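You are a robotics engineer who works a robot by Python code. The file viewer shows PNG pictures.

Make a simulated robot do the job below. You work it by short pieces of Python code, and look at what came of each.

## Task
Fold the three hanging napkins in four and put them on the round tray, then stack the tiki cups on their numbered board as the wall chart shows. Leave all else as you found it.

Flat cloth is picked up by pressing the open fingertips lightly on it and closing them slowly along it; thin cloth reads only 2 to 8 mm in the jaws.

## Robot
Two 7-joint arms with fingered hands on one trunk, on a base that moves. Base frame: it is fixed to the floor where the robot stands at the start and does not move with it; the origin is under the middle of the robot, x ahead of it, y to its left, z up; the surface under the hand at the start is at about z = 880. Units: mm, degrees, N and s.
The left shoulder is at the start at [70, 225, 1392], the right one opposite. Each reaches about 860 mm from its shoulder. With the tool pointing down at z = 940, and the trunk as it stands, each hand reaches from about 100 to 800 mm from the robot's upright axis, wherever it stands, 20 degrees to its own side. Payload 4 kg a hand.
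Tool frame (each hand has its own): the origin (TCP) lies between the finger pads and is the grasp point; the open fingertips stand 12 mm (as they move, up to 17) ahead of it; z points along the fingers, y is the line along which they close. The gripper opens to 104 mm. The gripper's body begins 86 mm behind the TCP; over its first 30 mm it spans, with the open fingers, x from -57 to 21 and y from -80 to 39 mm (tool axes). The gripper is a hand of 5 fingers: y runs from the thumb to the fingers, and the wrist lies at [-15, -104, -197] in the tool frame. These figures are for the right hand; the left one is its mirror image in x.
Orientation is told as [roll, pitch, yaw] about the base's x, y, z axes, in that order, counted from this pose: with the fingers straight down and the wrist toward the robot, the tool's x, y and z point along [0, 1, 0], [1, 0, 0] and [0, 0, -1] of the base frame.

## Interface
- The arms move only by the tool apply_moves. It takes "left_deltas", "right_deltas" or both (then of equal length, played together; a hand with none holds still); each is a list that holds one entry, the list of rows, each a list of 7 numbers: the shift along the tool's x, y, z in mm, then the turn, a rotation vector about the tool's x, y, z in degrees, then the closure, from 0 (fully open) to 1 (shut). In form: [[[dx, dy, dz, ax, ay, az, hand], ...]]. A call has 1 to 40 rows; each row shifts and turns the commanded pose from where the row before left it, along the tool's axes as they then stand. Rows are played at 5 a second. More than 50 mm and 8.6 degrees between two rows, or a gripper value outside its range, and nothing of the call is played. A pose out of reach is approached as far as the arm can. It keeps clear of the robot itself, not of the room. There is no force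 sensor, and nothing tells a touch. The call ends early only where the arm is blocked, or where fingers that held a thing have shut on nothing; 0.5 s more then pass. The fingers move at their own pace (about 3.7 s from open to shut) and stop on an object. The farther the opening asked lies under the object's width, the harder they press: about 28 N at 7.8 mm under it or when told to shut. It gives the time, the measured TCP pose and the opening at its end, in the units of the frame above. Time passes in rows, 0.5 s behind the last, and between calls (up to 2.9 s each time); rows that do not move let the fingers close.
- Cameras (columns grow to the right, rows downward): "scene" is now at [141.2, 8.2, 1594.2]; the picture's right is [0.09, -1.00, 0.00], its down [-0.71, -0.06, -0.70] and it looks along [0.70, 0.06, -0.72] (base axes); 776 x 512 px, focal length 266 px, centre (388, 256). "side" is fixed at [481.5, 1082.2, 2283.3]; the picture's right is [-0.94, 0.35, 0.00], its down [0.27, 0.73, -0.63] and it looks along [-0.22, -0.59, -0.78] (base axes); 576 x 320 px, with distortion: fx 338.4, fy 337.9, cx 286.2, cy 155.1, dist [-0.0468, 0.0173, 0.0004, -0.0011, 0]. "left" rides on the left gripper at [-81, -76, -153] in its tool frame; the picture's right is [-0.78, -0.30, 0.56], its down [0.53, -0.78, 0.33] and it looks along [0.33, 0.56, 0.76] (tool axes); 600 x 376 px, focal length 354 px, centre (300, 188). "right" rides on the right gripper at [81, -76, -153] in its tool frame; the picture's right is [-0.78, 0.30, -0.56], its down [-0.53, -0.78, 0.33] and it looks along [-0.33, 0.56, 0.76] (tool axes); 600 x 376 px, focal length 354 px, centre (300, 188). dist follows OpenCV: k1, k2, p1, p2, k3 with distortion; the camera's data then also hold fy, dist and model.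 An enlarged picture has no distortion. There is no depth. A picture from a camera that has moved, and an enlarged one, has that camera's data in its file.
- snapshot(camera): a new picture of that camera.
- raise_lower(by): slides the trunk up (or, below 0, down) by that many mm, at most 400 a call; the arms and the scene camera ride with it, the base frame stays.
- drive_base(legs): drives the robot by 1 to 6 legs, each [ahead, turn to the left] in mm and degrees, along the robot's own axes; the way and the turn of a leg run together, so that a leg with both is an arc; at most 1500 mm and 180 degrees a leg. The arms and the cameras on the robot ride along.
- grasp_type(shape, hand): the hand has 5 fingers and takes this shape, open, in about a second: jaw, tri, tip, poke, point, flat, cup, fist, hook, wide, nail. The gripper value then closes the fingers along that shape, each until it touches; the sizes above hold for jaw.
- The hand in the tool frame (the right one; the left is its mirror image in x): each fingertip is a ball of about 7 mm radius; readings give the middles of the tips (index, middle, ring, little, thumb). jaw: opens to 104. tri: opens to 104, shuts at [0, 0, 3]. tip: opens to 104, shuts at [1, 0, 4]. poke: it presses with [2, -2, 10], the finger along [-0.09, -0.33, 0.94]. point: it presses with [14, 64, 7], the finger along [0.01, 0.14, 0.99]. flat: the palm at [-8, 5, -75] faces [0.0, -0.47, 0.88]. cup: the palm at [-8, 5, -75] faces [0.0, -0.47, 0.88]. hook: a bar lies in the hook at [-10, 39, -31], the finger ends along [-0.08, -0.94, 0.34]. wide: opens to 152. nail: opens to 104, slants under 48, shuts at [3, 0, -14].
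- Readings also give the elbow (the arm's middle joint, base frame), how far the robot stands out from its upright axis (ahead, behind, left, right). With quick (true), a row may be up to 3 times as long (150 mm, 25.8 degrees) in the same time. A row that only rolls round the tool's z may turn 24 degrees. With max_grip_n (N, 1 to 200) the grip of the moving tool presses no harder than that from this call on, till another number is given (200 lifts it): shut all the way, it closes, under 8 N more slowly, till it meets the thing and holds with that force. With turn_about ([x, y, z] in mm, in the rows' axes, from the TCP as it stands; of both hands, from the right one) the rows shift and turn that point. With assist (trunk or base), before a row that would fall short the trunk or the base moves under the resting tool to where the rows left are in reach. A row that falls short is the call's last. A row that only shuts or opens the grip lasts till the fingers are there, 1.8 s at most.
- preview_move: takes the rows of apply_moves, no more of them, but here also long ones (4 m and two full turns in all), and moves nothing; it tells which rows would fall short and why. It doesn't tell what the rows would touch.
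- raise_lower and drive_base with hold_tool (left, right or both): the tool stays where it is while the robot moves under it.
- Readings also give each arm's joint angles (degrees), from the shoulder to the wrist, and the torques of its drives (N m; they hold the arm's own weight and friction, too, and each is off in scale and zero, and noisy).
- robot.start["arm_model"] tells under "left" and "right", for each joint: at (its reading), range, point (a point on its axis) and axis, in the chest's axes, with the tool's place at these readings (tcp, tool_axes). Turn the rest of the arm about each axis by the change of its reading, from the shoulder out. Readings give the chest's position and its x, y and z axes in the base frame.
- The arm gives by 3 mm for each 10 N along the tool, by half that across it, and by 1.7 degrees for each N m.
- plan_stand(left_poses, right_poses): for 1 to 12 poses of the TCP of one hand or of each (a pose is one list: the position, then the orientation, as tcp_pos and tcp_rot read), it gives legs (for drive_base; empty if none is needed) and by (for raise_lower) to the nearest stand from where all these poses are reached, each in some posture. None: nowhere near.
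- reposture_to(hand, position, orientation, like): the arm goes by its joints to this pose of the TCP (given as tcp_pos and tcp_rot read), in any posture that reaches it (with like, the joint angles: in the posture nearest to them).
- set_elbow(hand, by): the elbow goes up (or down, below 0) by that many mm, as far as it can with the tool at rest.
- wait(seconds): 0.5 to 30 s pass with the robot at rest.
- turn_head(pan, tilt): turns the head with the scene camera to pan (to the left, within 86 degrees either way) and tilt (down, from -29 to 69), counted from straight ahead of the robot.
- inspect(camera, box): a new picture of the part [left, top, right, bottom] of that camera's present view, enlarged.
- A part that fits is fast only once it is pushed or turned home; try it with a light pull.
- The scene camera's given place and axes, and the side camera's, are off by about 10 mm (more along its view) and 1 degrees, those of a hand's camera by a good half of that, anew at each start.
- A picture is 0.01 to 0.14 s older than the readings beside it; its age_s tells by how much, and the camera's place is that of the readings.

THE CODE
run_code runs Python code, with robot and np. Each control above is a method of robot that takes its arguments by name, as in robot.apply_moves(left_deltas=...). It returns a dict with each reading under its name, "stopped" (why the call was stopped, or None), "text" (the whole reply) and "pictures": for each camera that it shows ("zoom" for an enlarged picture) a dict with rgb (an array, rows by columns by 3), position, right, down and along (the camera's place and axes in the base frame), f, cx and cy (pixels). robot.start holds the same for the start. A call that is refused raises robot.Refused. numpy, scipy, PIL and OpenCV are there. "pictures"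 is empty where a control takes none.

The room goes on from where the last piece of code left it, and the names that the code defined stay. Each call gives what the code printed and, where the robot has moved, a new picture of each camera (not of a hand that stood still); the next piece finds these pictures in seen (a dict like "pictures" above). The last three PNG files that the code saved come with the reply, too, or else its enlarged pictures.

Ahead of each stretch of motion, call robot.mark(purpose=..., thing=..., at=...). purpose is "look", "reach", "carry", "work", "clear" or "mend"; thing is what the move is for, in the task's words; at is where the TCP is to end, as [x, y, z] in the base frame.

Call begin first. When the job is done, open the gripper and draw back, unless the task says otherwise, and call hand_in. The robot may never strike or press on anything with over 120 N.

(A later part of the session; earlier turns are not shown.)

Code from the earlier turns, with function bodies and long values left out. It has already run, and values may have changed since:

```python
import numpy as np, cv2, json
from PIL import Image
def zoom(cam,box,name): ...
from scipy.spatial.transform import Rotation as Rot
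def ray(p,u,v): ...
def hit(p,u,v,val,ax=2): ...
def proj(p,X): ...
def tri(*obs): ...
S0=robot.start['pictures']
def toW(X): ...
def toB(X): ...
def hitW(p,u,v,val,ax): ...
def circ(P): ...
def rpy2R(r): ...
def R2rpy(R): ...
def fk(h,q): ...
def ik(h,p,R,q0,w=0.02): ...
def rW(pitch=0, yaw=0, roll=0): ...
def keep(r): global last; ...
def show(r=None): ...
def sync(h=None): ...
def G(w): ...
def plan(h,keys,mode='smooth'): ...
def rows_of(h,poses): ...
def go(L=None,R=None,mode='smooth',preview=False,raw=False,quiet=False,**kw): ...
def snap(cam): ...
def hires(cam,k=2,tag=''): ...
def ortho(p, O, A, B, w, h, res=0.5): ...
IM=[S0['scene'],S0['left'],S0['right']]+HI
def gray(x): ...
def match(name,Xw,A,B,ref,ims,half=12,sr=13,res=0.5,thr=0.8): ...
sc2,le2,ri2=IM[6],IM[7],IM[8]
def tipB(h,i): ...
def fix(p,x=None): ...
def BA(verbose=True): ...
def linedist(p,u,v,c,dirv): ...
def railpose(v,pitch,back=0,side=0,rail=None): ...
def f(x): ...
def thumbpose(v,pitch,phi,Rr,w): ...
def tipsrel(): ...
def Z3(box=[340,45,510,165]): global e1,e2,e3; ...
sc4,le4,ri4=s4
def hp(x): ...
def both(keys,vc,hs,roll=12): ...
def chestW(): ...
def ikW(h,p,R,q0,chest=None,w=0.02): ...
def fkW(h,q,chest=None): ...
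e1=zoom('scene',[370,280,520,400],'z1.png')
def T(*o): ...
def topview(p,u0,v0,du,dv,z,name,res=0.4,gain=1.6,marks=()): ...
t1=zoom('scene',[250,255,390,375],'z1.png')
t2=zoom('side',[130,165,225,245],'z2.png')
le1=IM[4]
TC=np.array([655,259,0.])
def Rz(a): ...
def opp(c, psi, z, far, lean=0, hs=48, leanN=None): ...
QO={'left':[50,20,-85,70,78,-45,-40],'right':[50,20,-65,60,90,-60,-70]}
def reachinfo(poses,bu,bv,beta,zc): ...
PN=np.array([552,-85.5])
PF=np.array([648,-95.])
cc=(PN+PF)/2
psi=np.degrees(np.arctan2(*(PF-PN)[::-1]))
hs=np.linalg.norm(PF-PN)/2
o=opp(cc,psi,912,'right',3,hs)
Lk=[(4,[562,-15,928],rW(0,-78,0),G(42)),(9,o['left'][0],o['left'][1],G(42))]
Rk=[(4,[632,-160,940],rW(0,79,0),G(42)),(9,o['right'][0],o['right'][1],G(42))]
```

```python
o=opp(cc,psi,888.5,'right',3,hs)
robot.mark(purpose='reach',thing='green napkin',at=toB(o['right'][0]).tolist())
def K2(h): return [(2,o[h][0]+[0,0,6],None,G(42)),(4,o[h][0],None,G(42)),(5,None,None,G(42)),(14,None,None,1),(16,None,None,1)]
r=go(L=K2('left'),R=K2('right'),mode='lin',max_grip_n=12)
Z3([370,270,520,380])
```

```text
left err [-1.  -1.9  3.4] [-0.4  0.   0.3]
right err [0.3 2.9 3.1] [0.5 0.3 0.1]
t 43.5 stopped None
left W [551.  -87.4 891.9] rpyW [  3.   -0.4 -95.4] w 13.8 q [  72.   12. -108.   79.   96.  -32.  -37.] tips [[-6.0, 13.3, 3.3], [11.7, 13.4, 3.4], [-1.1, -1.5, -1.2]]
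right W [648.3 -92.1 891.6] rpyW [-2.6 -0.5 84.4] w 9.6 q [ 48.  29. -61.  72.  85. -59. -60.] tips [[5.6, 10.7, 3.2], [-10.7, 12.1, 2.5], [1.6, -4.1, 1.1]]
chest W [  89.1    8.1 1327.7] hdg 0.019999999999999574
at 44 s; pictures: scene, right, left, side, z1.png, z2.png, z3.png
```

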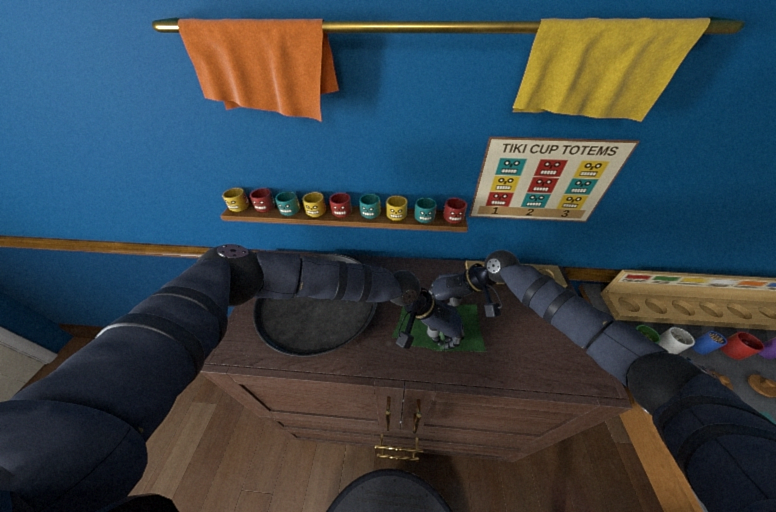

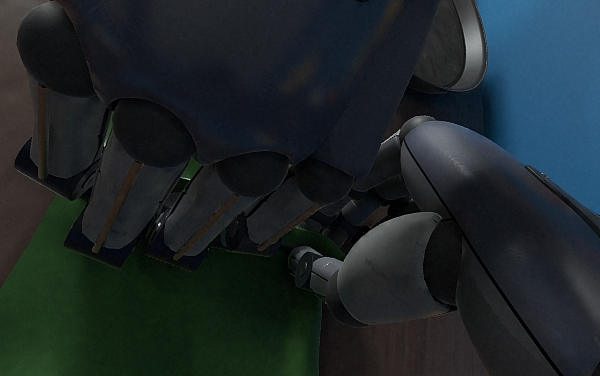

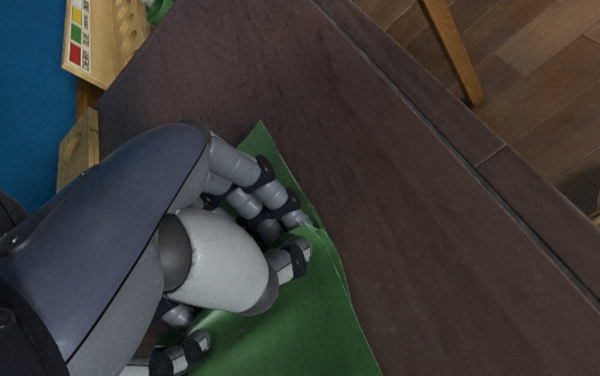

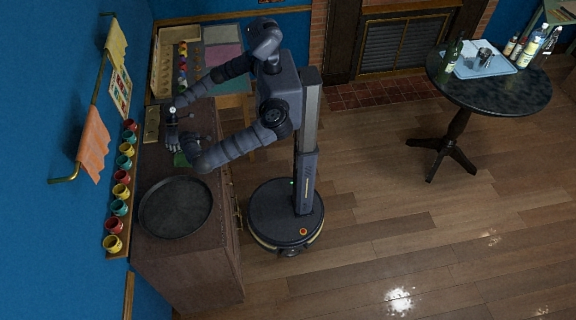

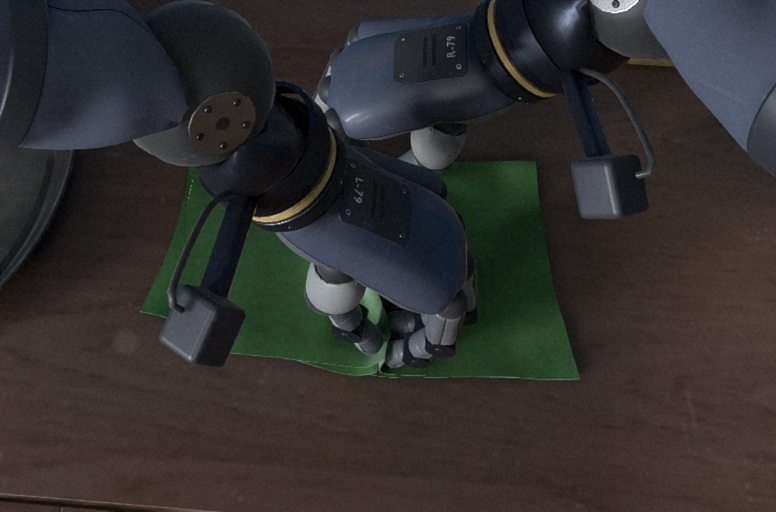

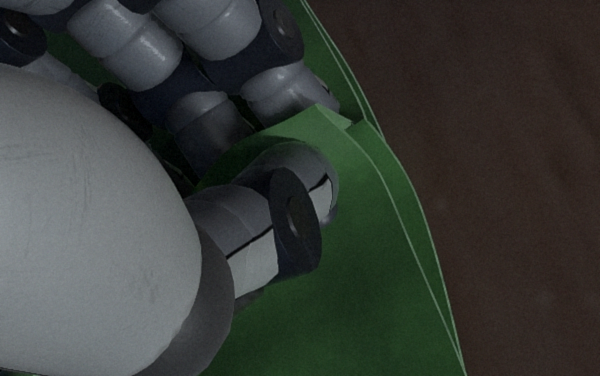

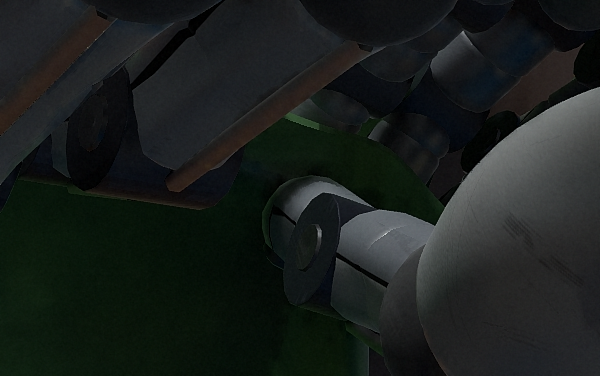

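```python
f1=zoom('scene',[405,320,495,365],'z1.png');f1['cam']='scene'
f2=zoom('left',[270,190,380,290],'z2.png');f2['cam']='left'
f3=zoom('left',[215,100,325,200],'z3.png');f3['cam']='left'
print(hitW(fix(e1),140,312,883,2),hitW(fix(e1),580,380,884,2),hitW(fix(e1),536,160,887,2))
```

```text
[560.9  38.9 883. ] [ 541.  -200.5  884. ] [ 679.9 -196.3  887. ]
at 44 s; pictures: z1.png, z2.png, z3.png
```

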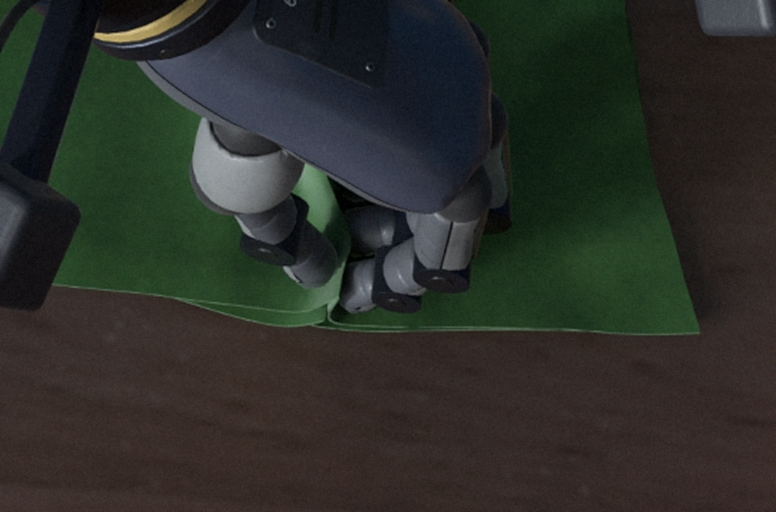

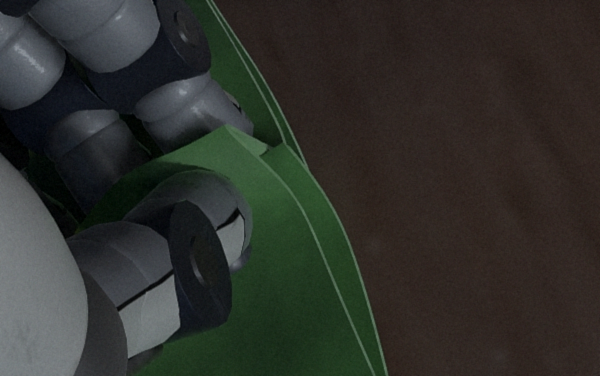

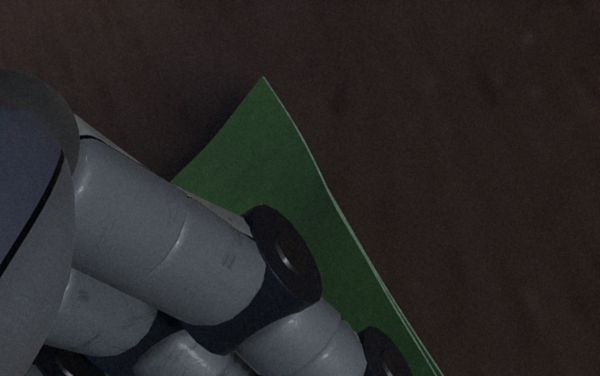

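```python
o=opp(cc,psi,922,'right',3,hs)
robot.mark(purpose='work',thing='green napkin',at=toB(o['right'][0]).tolist())
def K2(h): return [(2,o[h][0]-[0,0,27],None,1),(6,o[h][0],None,1)]
r=go(L=K2('left'),R=K2('right'),mode='lin',max_grip_n=20)
Z3([385,280,505,370])
```

```text
left err [ 0.5 -0.4 -0.9] [0.  0.1 0.2]
right err [ 0.2  0.7 -0.8] [0.1 0.5 0.1]
t 45.4 stopped None
left W [552.5 -85.9 921.1] rpyW [  2.9   0.  -95.5] w 9.6 q [  75.   13. -107.   83.   95.  -34.  -34.] tips [[-6.5, 13.8, 3.3], [11.2, 11.5, 2.1], [-1.9, -0.1, -2.2]]
right W [648.2 -94.3 921.2] rpyW [-2.5 -0.1 84.4] w 5.5 q [ 51.  32. -62.  77.  86. -61. -56.] tips [[5.0, 10.8, 3.8], [-11.3, 10.3, 2.6], [0.1, -2.2, 0.3]]
chest W [  90.5    7.5 1326.5] hdg 0.019999999999999574
at 46 s; pictures: scene, right, left, side, z1.png, z2.png, z3.png
```

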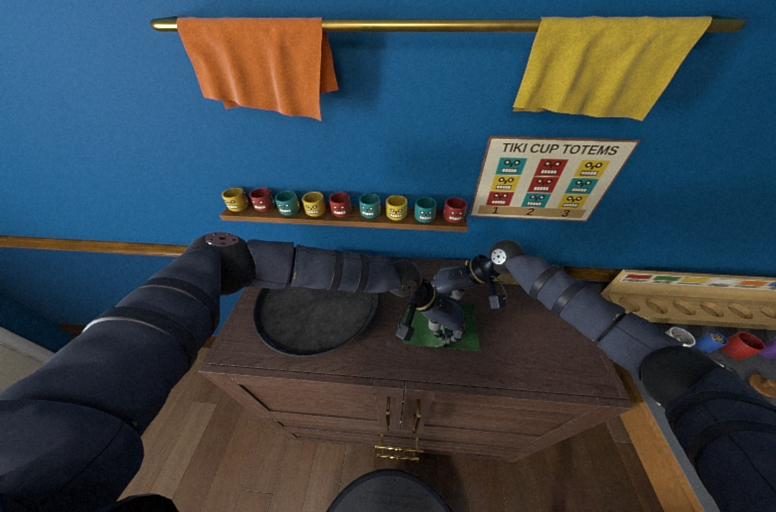

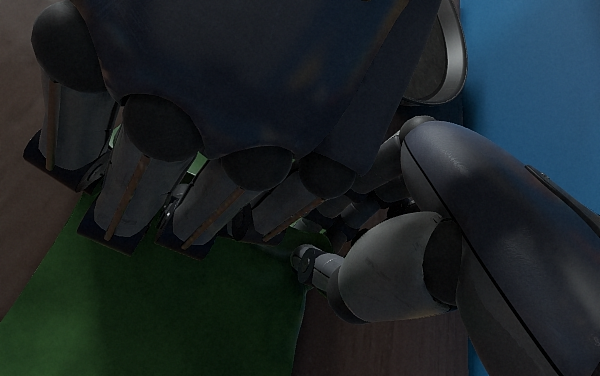

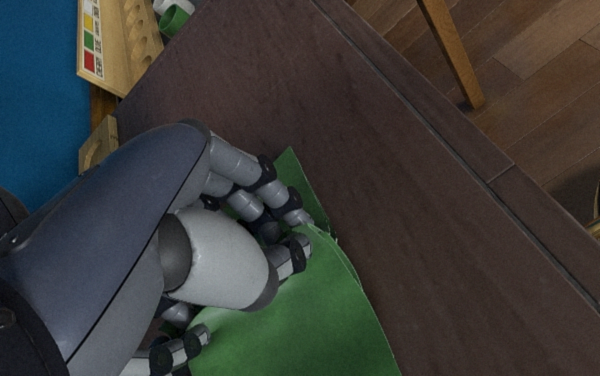

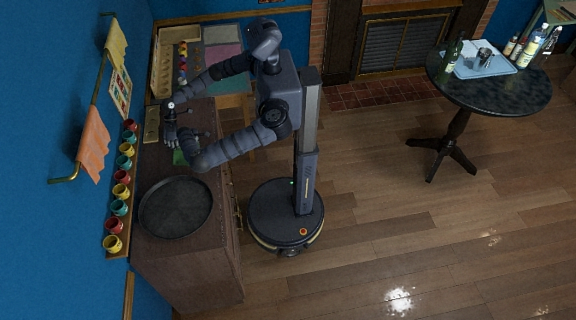

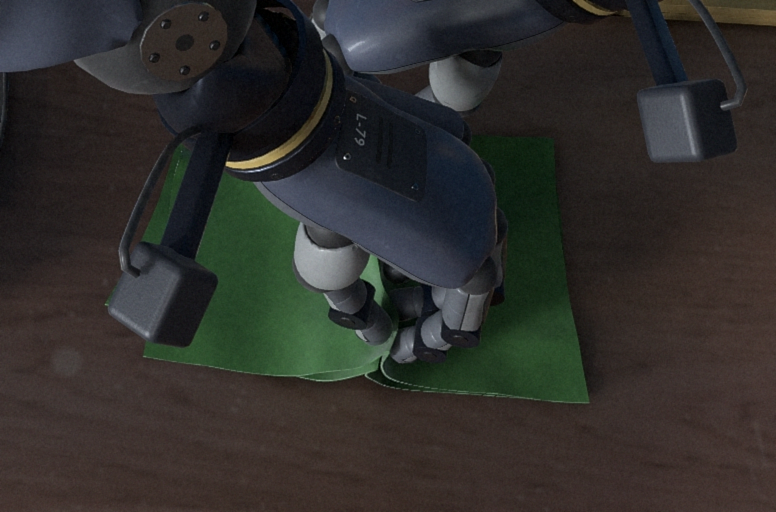

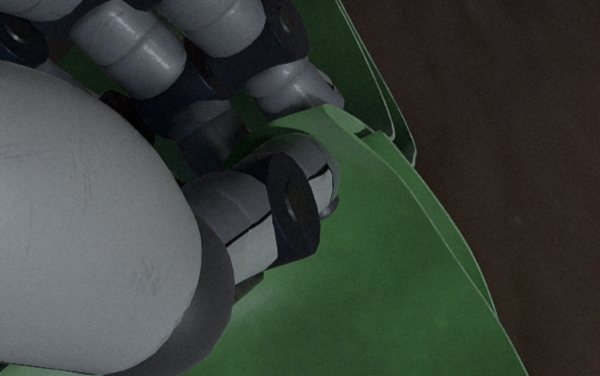

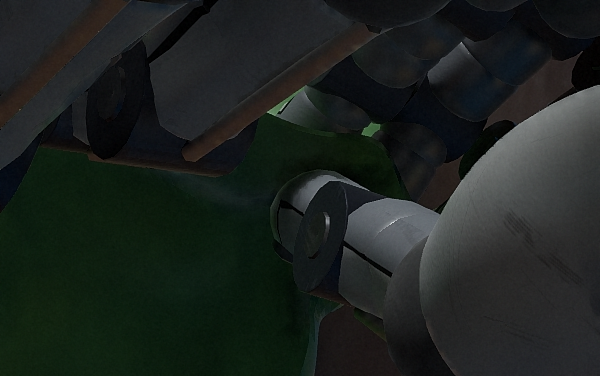

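```python
o=opp(cc+[15,0],psi,1062,'right',12,hs+1)
robot.mark(purpose='work',thing='green napkin',at=toB(o['right'][0]).tolist())
o1=opp(cc,psi,990,'right',7,hs+0.5)
def K2(h): return [(5,*o1[h],1),(10,*o[h],1)]
r=go(L=K2('left'),R=K2('right'))
Z3([385,255,505,375])
uv=proj(fix(dict(S0['side'])),toB([615,-90,990]))
e4=zoom('side',[uv[0]-40,uv[1]-30,uv[0]+40,uv[1]+30],'z3.png');e4['cam']='side'
```

```text
left err [ 1.2 -0.2 -0.5] [ 0.1  0.4 -0.1]
right err [ 0.6  0.5 -0.7] [0.1 0.4 0.3]
t 48.9 stopped None
left W [ 567.2  -85.6 1061.5] rpyW [ 11.6   0.1 -95.8] w 8.8 q [  92.   17. -104.   98.   91.  -38.  -20.] tips [[-6.4, 14.5, 4.1], [10.1, 11.3, 3.3], [-1.8, 1.0, -0.7]]
right W [ 664.6  -94.6 1061.3] rpyW [-11.6  -0.1  84.6] w 5.2 q [ 60.  37. -58.  92.  82. -67. -44.] tips [[5.0, 10.8, 3.8], [-11.3, 10.3, 2.6], [-0.6, -2.0, 1.3]]
chest W [  90.5    7.7 1326.7] hdg 0.019999999999999574
at 50 s; pictures: scene, right, left, side, z1.png, z2.png, z3.png
```

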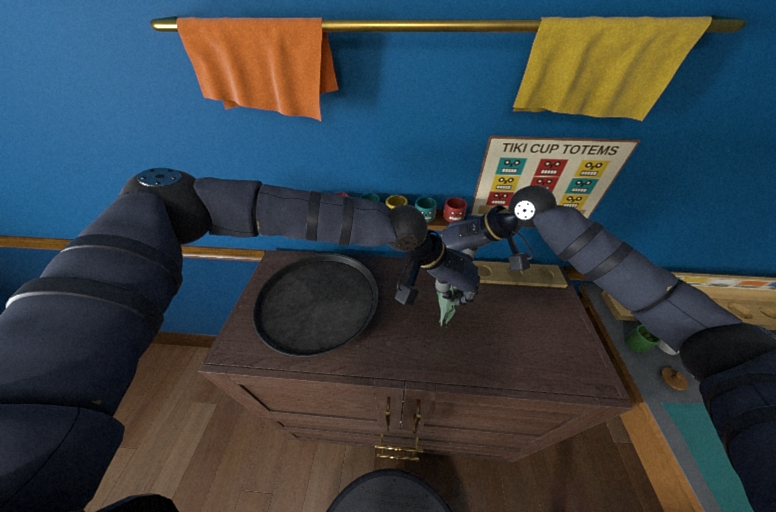

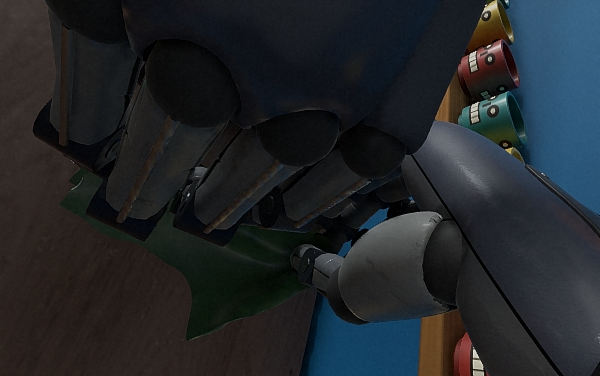

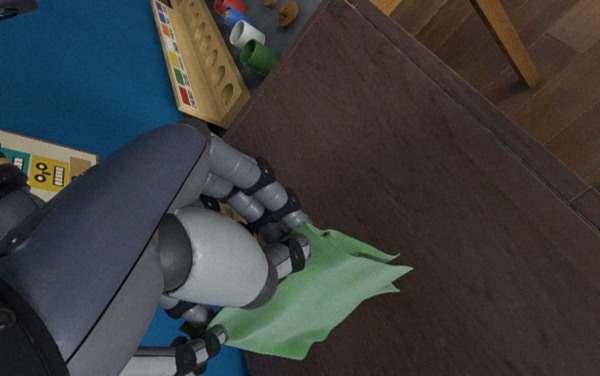

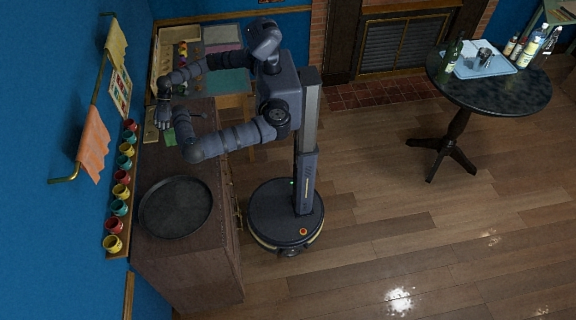

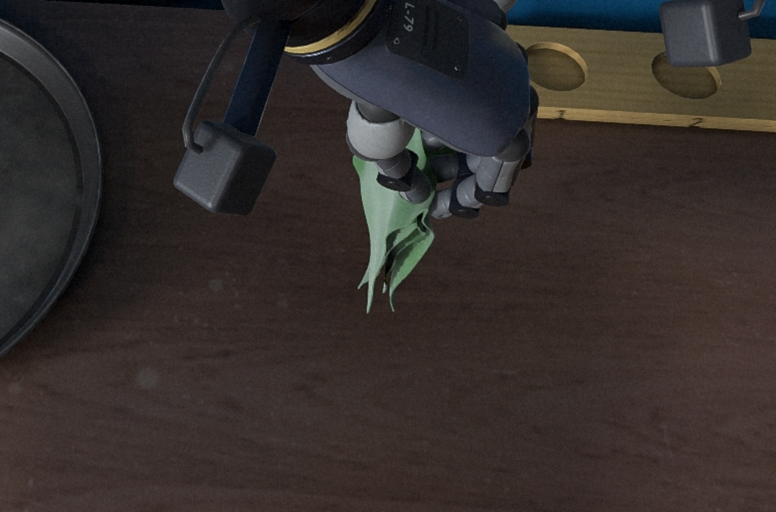

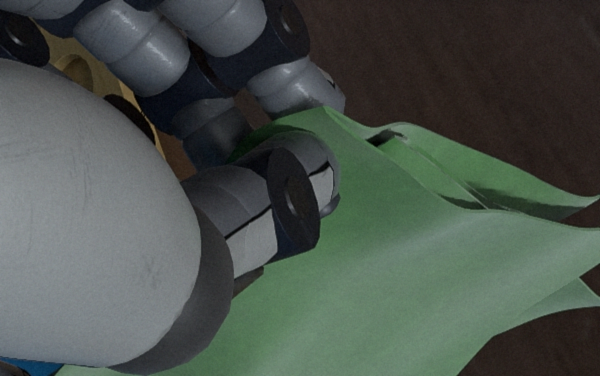

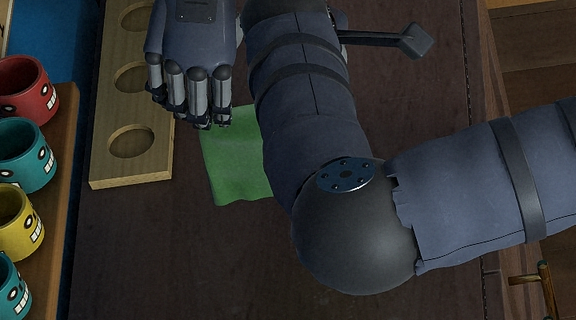

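```python
Lp=seen['left'];Lp['cam']='left';Rp=seen['right'];Rp['cam']='right'
print(T((Lp,414,268),(e1,368,313)),T((Lp,400,292),(e1,358,289)),T((Lp,400,255),(e1,394,311)),T((Lp,303,359),(e4,216,204)))
robot.mark(purpose='carry',thing='green napkin',at=toB([670,160,1060]).tolist())
r=keep(robot.drive_base(legs=[[0,27]]));show();print(r['chest axes'],r['robot x, y, heading'])
```

```text
(array([560.8, -78.7, 945.8]), [0.5, 0.5]) (array([594.6, -78.8, 915.4]), [0.3, 0.3]) (array([566.2, -94.6, 941.4]), [0.0, 0.0]) (array([689.7, -70.1, 958.5]), [2.9, 2.9])
t 52.6 stopped None
left W [ 558.   139.  1062.4] rpyW [ 11.7  -0.2 -69. ] w 6.2 q [  92.   18. -104.   98.   91.  -37.  -20.] tips [[-6.5, 14.3, 4.4], [10.1, 11.3, 3.3], [-1.4, 1.2, 0.2]]
right W [ 649.2  175.2 1061.8] rpyW [-11.7  -0.1 111.3] w 4.2 q [ 60.  37. -58.  92.  82. -67. -44.] tips [[5.9, 11.3, 3.5], [-10.9, 9.0, 2.8], [0.7, -1.7, 0.6]]
chest W [  90.7    7.5 1326.7] hdg 26.810000000000002
[[0.9552, 0.2959, -0.0001], [-0.2959, 0.9552, 0.0002], [0.0001, -0.0002, 1.0]] [90.7, -5.3, 17.3]
at 53 s; pictures: scene, right, left, side
```

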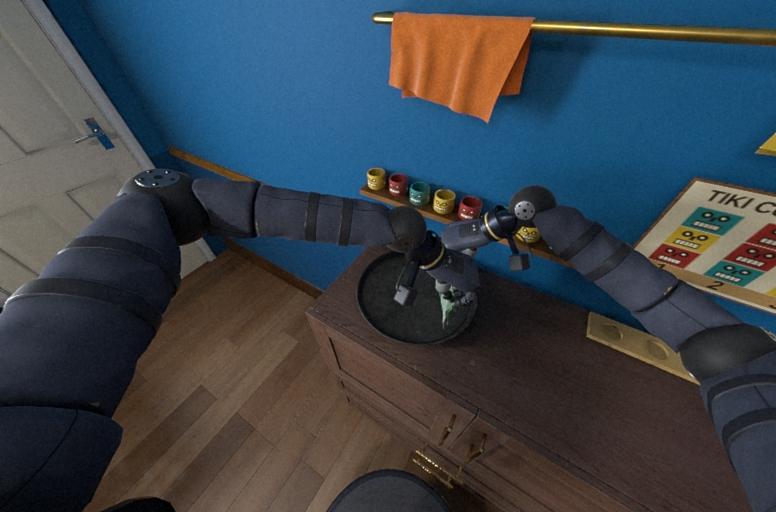

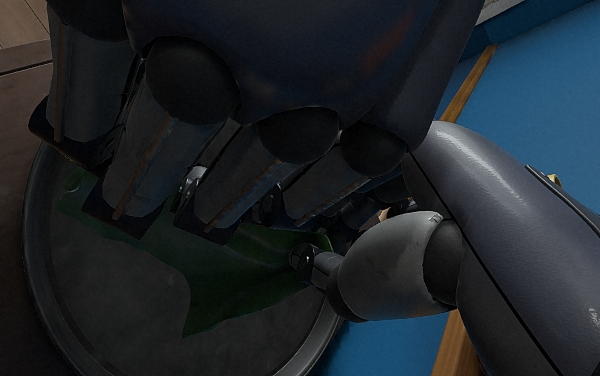

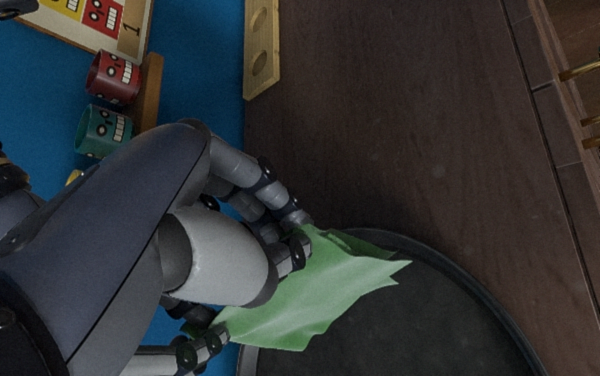

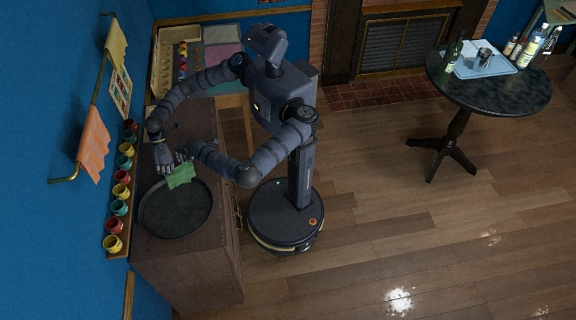

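```python
sync()
le6=hires('left',2,'s6');sc6=hires('scene',2,'s6')
def sweep(pa,pb,u0,v0,du,dv,zs):
    best=[]
    for z in zs:
        a=hp(ortho(fix(pa),[u0,v0,z],[0,-1,0],[-1,0,0],dv,du,1.0));b=hp(ortho(fix(pb),[u0,v0,z],[0,-1,0],[-1,0,0],dv,du,1.0))
        c=cv2.matchTemplate(a,b[2:-2,2:-2],cv2.TM_CCOEFF_NORMED);best.append((round(float(c[2,2]),2),float(z),round(float(c.max()),2)))
    return sorted(best)[-3:]
print(sweep(le6,le1,600,240,60,70,np.arange(876,900,1.)))
print(sweep(le6,ri4,640,150,30,30,np.arange(876,900,1.)))
print(sweep(le1,t2,740,340,160,160,np.arange(876,900,1.)))
print(sweep(le1,t1,660,340,100,160,np.arange(876,900,1.)))
PSI=21.6
def tray(a,b,z,lean=14,psi=None,hs_=None): 
    psi=PSI if psi is None else psi
    return opp(TC+Rz(PSI)@[a,b,0],psi,z,'right',lean,hs_ or hs+1)
seq=[(6,tray(8,-132,1052)),(8,tray(12,-133,1028)),(10,tray(12,-119,1000)),(14,tray(12,-75,957)),(18,tray(12,-27,916)),(21,tray(12,-3,904))]
def KK(seq,h,g=1): return [(n,o[h][0],o[h][1],g) for n,o in seq]
pv=go(L=KK(seq,'left'),R=KK(seq,'right'),preview=True)
Image.fromarray(le6['rgb']).save('z1.png')
```

```text
[(0.04, 895.0, 0.06), (0.04, 897.0, 0.07), (0.04, 898.0, 0.07)]
[(0.03, 881.0, 0.1), (0.03, 882.0, 0.11), (1.0, 899.0, 1.0)]
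[(0.19, 889.0, 0.38), (0.19, 890.0, 0.39), (0.19, 891.0, 0.4)]
[(0.92, 884.0, 0.92), (0.92, 885.0, 0.92), (0.92, 886.0, 0.92)]
rows 21 {'left': (np.float64(24.0), np.float64(0.5)), 'right': (np.float64(24.1), np.float64(0.5))}
every row is in reach
left fingertips at the last pose, as now bent (base frame): [[651.0, 121.0, 898.0], [666.0, 127.0, 903.0], [680.0, 133.0, 910.0], [693.0, 134.0, 926.0], [651.0, 134.0, 903.0]]
right fingertips at the last pose, as now bent (base frame): [[742.0, 166.0, 899.0], [759.0, 167.0, 904.0], [774.0, 166.0, 911.0], [786.0, 171.0, 926.0], [750.0, 154.0, 903.0]]
at 58 s; pictures: scene, side, z1.png
```

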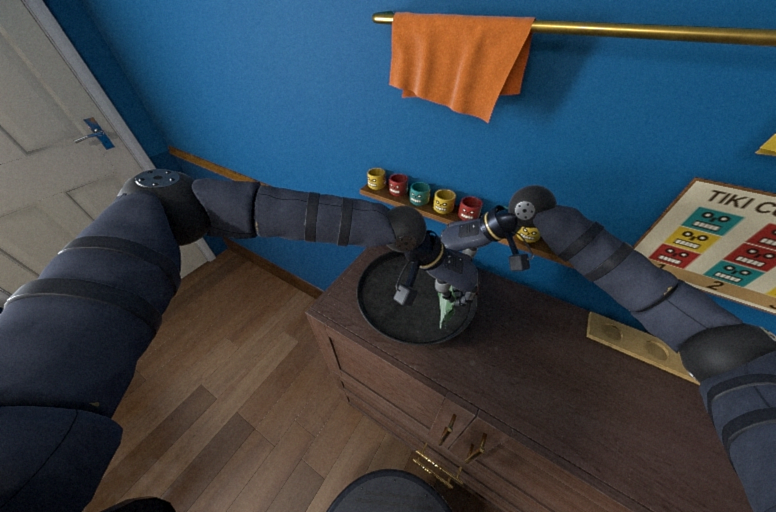

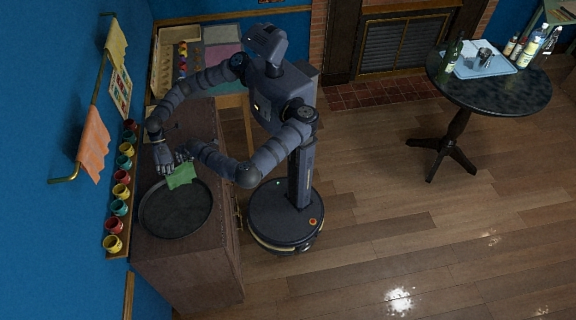

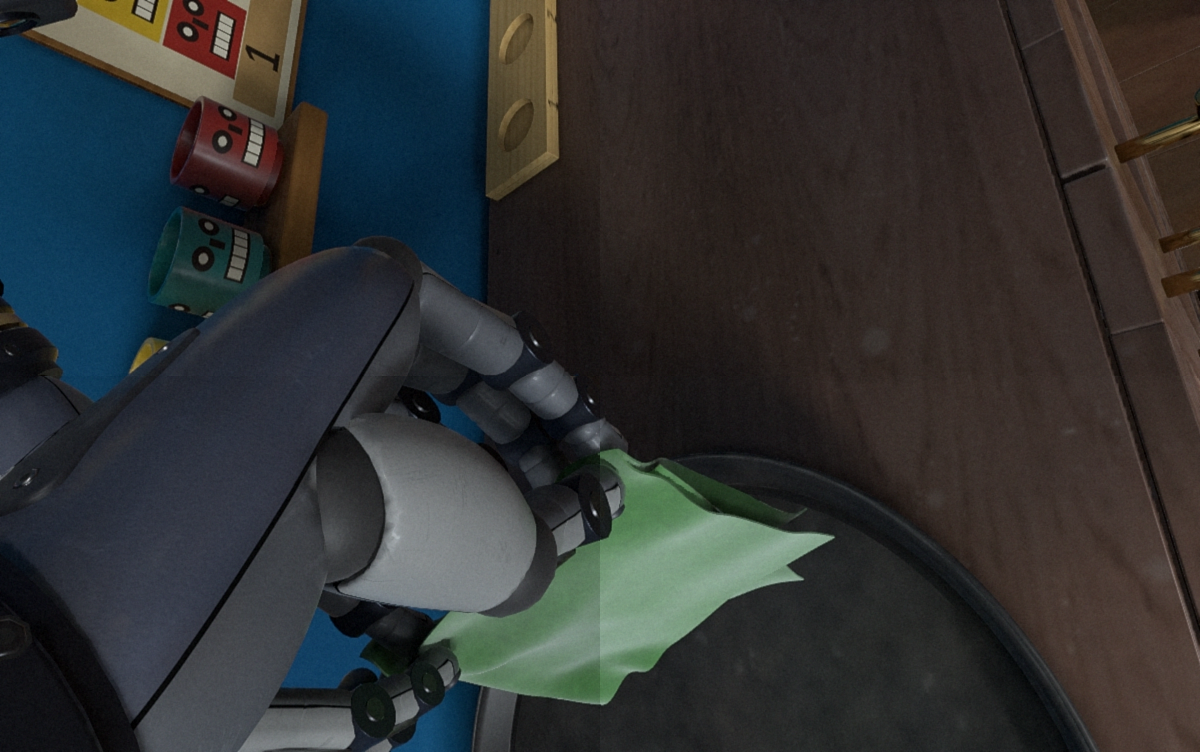

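```python
def handsph(h,w=0):
    y=w/2+8;S=[]
    for x,zt in [(6,4),(-11,4),(-27,0),(-43,-13)]:
        S+=[(x,y,zt,8),(x,y+14,zt-14,10),(x*1.05,y*0.6+30,-45,11),(x*1.05,28,-85,13)]
    S+=[(0,-y,3,8),(0,-y-16,-12,11),(0,-y*0.5-42,-45,16),(0,-50,-80,21)]
    for x in (2,-18,-38): S+=[(x,5,-100,21),(x,-25,-115,22),(x,-52,-125,22)]
    S+=[(-15,-71,-153,42),(-15,-104,-197,52),(88,-86,-166,36),(40,-90,-175,20)]
    S=np.array(S,float)
    if h=='left': S[:,0]*=-1
    return S
def boxd(P,lo,hi):
    d=np.maximum(np.maximum(np.array(lo)-P,P-np.array(hi)),0);return np.linalg.norm(d,axis=1)
def clear(h,p,R,w=0):
    S=handsph(h,w);P=p+S[:,:3]@R.T;r=S[:,3]
    shelf=(boxd(P,[797,-150,1055],[873,545,1140])-r).min()
    wall=(865-P[:,0]-r).min()
    rad=np.linalg.norm(P[:,:2]-TC[:2],axis=1);rim=(np.hypot(rad-171,P[:,2]-903)-r-2.5).min()
    return round(shelf),round(wall),round(rim)
def pairgap(oL,oR,wl=0,wr=0):
    a=handsph('left',wl);b=handsph('right',wr);A=oL[0]+a[:,:3]@oL[1].T;B=oR[0]+b[:,:3]@oR[1].T
    return round((np.linalg.norm(A[:,None]-B[None],axis=2)-a[:,3:4]-b[None,:,3]).min())
PSI=8
for ln in (14,18):
  seq=[(6,tray(8,-130,1052,ln)),(8,tray(12,-132,1028,ln)),(10,tray(12,-119,1000,ln)),(14,tray(12,-75,957,ln)),(18,tray(12,-27,916,ln)),(21,tray(12,-3,904,ln))]
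  for n,o in seq: print(ln,n,clear('right',*o['right']),clear('left',*o['left']),pairgap(o['left'],o['right']))
for beta in (27,35):
  for (a,b,z) in [(12,132,1050),(12,60,950),(12,0,904),(-78,-63,1050),(-78,63,910)]:
    print(beta,a,b,reachinfo(tray(a,b,z,18),91,8,beta,1327))
pv=go(L=KK(seq,'left'),R=KK(seq,'right'),preview=True)
```

```text
14 6 (22, 90, 137) (116, 184, 135) 14
14 8 (18, 86, 113) (112, 180, 112) 14
14 10 (26, 88, 88) (114, 182, 88) 14
14 14 (35, 94, 73) (127, 188, 77) 14
14 18 (42, 101, 68) (142, 195, 91) 14
14 21 (47, 104, 65) (149, 198, 97) 14
18 6 (24, 92, 137) (119, 187, 135) 12
18 8 (20, 88, 113) (115, 183, 111) 12
18 10 (29, 89, 88) (118, 185, 88) 12
18 14 (44, 96, 73) (130, 191, 76) 12
18 18 (51, 102, 70) (148, 197, 89) 12
18 21 (57, 106, 67) (155, 201, 95) 12
27 12 132 [('l', 0, 68, 29), ('r', 0, 40, -2)]
27 12 60 [('l', 0, 66, 22), ('r', 0, 51, 8)]
27 12 0 [('l', 0, 62, 15), ('r', 0, 56, 16)]
27 -78 -63 [('l', 0, 101, 26), ('r', 0, 102, 34)]
27 -78 63 [('l', 0, 86, 35), ('r', 0, 71, 11)]
35 12 132 [('l', 0, 56, 15), ('r', 0, 56, 12)]
35 12 60 [('l', 0, 53, 8), ('r', 0, 64, 21)]
35 12 0 [('l', 0, 49, 2), ('r', 0, 68, 28)]
35 -78 -63 [('l', 0, 93, 15), ('r', 0, 109, 45)]
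35 -78 63 [('l', 0, 78, 24), ('r', 0, 80, 20)]
rows 21 {'left': (np.float64(17.3), np.float64(3.3)), 'right': (np.float64(19.3), np.float64(3.4))}
every row is in reach
left fingertips at the last pose, as now bent (base frame): [[646.0, 130.0, 898.0], [662.0, 133.0, 904.0], [676.0, 135.0, 912.0], [688.0, 133.0, 928.0], [649.0, 143.0, 903.0]]
right fingertips at the last pose, as now bent (base frame): [[746.0, 153.0, 898.0], [761.0, 150.0, 904.0], [776.0, 146.0, 912.0], [787.0, 148.0, 929.0], [750.0, 140.0, 903.0]]
at 61 s; pictures: scene, side
```

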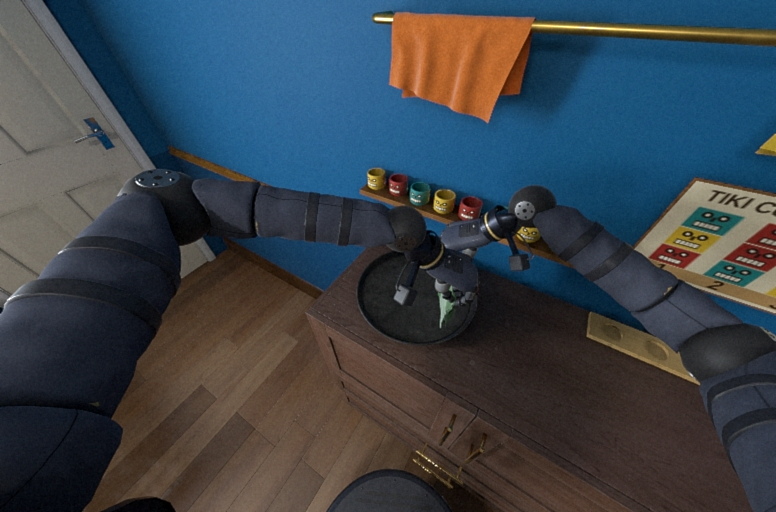

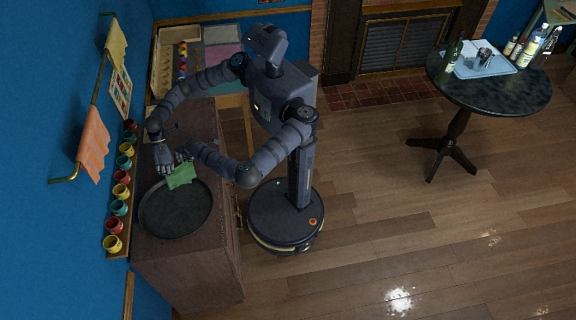

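```python
PSI=5;ln=14
seq=[(6,tray(8,-130,1052,ln)),(8,tray(12,-132,1028,ln)),(10,tray(12,-119,1000,ln)),(14,tray(12,-75,957,ln)),(18,tray(12,-27,916,ln)),(21,tray(12,-3,904,ln))]
print([clear('right',*o['right']) for n,o in seq])
robot.mark(purpose='carry',thing='green napkin',at=toB(seq[-1][1]['right'][0]).tolist())
r=go(L=KK(seq,'left'),R=KK(seq,'right'))
Z3([350,240,500,355])
```

```text
[(28, 96, 137), (24, 92, 113), (30, 93, 88), (41, 97, 73), (46, 101, 68), (51, 103, 65)]
left err [ 0.4  0.8 -0.4] [-0.2 -0.2  0.1]
right err [-0.6  0.8  0.2] [0.1 0.1 0.1]
t 65.6 stopped None
left W [618.6 253.6 903.6] rpyW [ 14.2  -0.2 -84.9] w 6.2 q [ 66.  14. -90.  56. 112. -51. -90.] tips [[-6.5, 14.3, 4.4], [10.1, 11.3, 3.3], [-1.4, 1.2, 0.2]]
right W [715.7 262.1 904.2] rpyW [-13.9  -0.1  95.1] w 3.6 q [ 54.  15. -61.  55.  68. -46. -47.] tips [[5.9, 11.3, 3.5], [-10.9, 9.0, 2.8], [0.7, -1.7, 0.6]]
chest W [  90.6    8.1 1327.6] hdg 26.810000000000002
at 66 s; pictures: scene, right, left, side, z1.png, z2.png, z3.png
```

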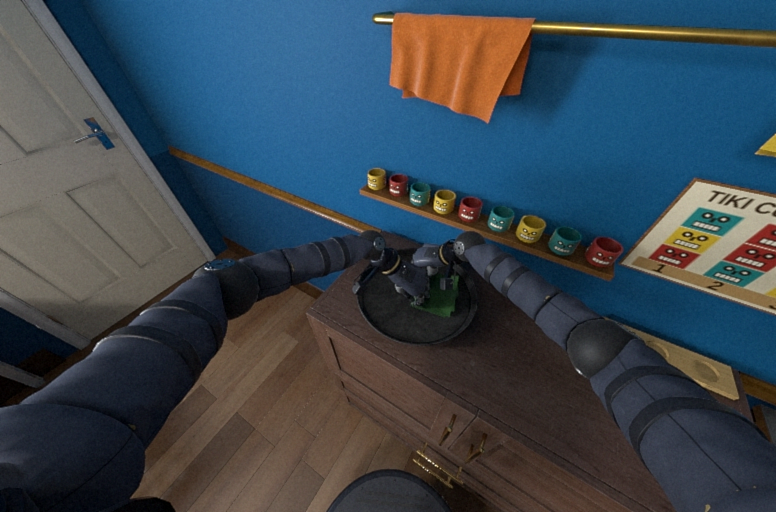

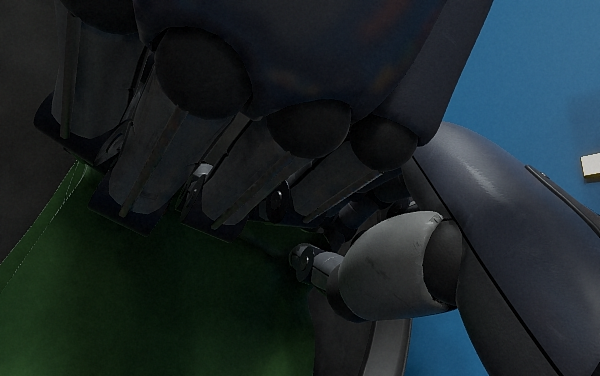

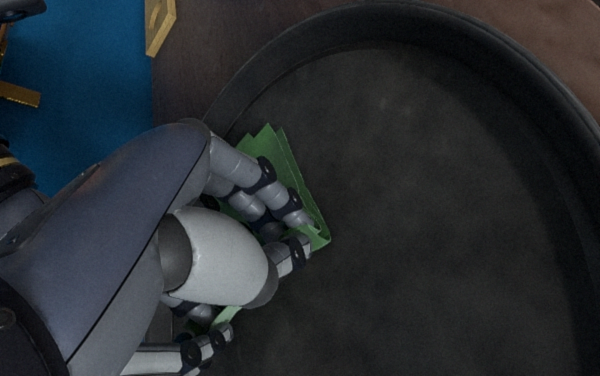

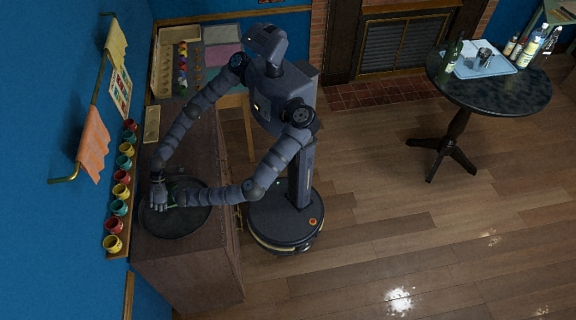

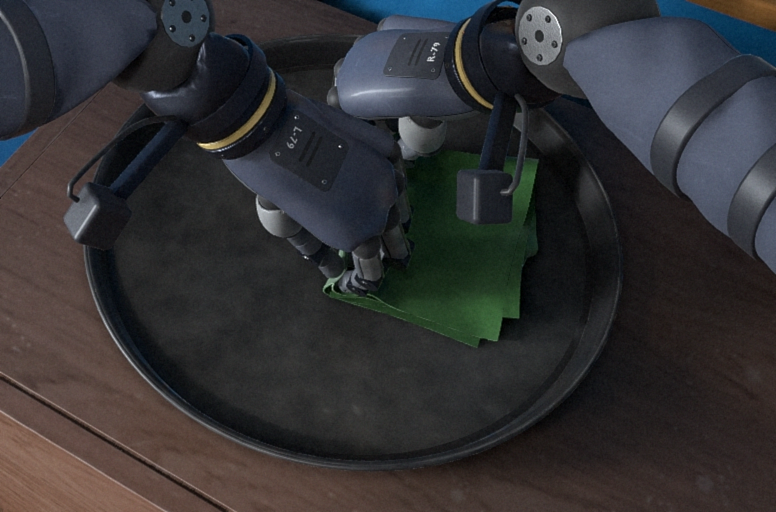

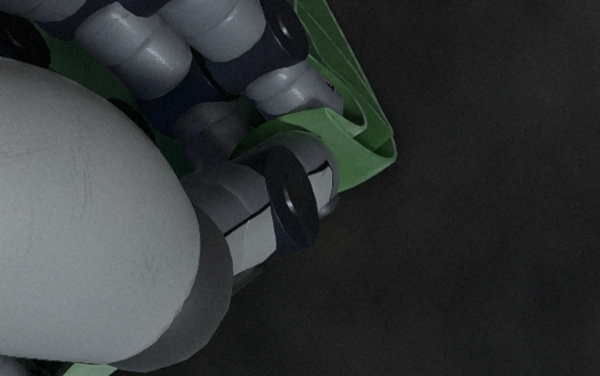

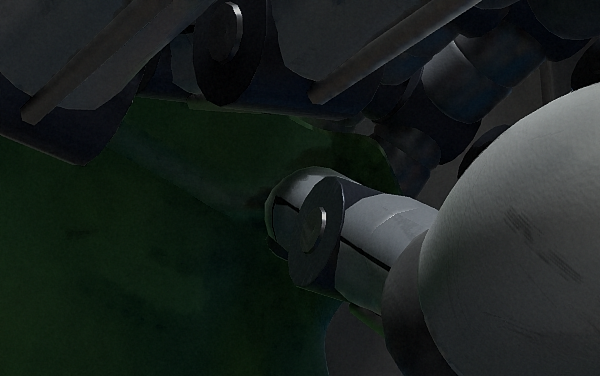

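```python
print([hitW(fix(e1),*q,890,2) for q in [(478,347),(498,340),(520,318),(538,158),(323,290)]])
o1=tray(12,11,906);o2=tray(10,15,945)
Lk=[(3,*o1['left'],G(32)),(5,*o2['left'],G(40)),(12,[610,385,1090],rW(-5,-42,-4),G(42))]
Rk=[(3,*o1['right'],G(32)),(5,*o2['right'],G(40)),(12,[640,125,1090],rW(-5,55,4),G(42))]
pl,pr=plan('left',Lk),plan('right',Rk)
print([pairgap(a,b,40,40) for a,b in zip(pl,pr)],[clear('right',b[0],b[1],40)[0] for b in pr])
robot.mark(purpose='clear',thing='green napkin',at=toB(Rk[-1][1]).tolist())
r=go(L=Lk,R=Rk)
e1=zoom('scene',[380,255,490,335],'z1.png');e1['cam']='scene'
le7=hires('left',2,'s7');ri7=hires('right',2,'s7')
topview(le7,790,310,220,220,892,'z2.png',res=0.3);topview(ri7,790,310,220,220,892,'z3.png',res=0.3,gain=2.2);
```

```text
[array([618.7, 150.7, 890. ]), array([629.7, 142.1, 890. ]), array([651.6, 136.5, 890. ]), array([781.1, 175.2, 890. ]), array([605.3, 251.5, 890. ])]
[14, 14, 14, 14, 14, 10, 4, 3, 54, 101, 145, 172] [51, 51, 51, 50, 51, 53, 52, 56, 63, 71, 78, 82]
Traceback (most recent call last):
  File "code45", line 9, in <module>
    r=go(L=Lk,R=Rk)
  File "code9", line 42, in go
    r=keep(robot.apply_moves(**args,**kw))
           ~~~~~~~~~~~~~~~~~^^^^^^^^^^^^^
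Refused: row 9 steps farther than a row can; nothing moved
at 66 s; pictures: scene, side
```

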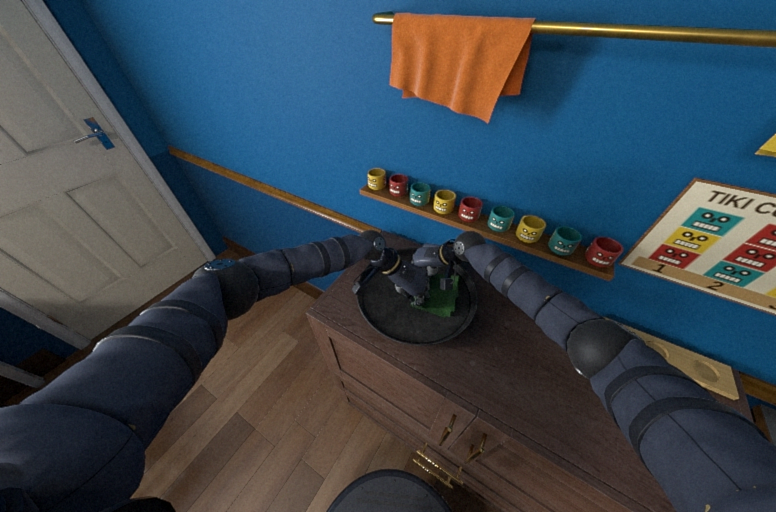

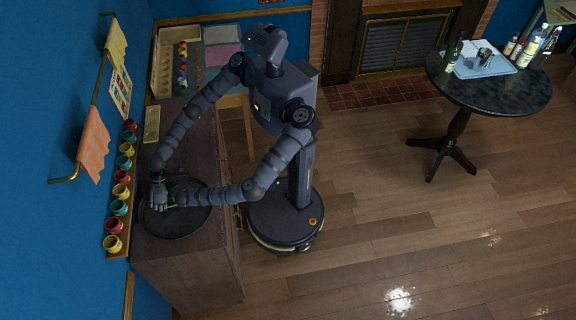

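```python
def shift(o,d): return (o[0]+np.array(d),o[1])
Lk=[(3,*o1['left'],G(32)),(5,*o2['left'],G(40)),(8,o2['left'][0]+[-8,55,55],Rz(8)@o2['left'][1],G(42)),(14,[610,385,1090],rW(-5,-48,-4),G(42))]
Rk=[(3,*o1['right'],G(32)),(5,*o2['right'],G(40)),(8,o2['right'][0]+[-5,-60,55],Rz(-8)@o2['right'][1],G(42)),(14,[650,125,1090],rW(-5,60,4),G(42))]
pl,pr=plan('left',Lk),plan('right',Rk)
print([pairgap(a,b,40,40) for a,b in zip(pl,pr)],[clear('right',b[0],b[1],40)[0] for b in pr])
robot.mark(purpose='clear',thing='green napkin',at=toB(Rk[-1][1]).tolist())
r=go(L=Lk,R=Rk)
e1=zoom('scene',[380,255,490,335],'z1.png');e1['cam']='scene'
le7=hires('left',2,'s7');ri7=hires('right',2,'s7')
topview(le7,800,310,220,220,892,'z2.png',res=0.3);topview(ri7,800,310,220,220,892,'z3.png',res=0.3,gain=2.2);
```

```text
[14, 14, 14, 14, 14, 15, 20, 28, 47, 78, 106, 130, 153, 168] [51, 51, 51, 50, 51, 51, 46, 43, 44, 49, 55, 62, 69, 73]
left err [-0.6 -0.5 -0.4] [ 0.1 -0.   0. ]
right err [ 0.3 -0.  -0.2] [-0.  -0.2  0.3]
t 69.7 stopped None
left W [ 609.4  384.5 1089.6] rpyW [ -3.9  -4.9 -48. ] w 40.6 q [ 84.  32. -90.  65. 121. -59. -51.] tips [[-5.5, 28.4, 4.1], [11.4, 28.2, 3.8], [-0.2, -28.4, 2.6]]
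right W [ 650.3  125.  1089.8] rpyW [ 3.8 -5.1 60.3] w 40.3 q [ 51.  47. -49. 110.  60. -66.  19.] tips [[6.4, 27.9, 4.2], [-11.3, 27.8, 3.6], [0.8, -29.1, 3.1]]
chest W [  90.8    7.8 1327. ] hdg 26.810000000000002
at 70 s; pictures: scene, right, left, side, z1.png, z2.png, z3.png
```

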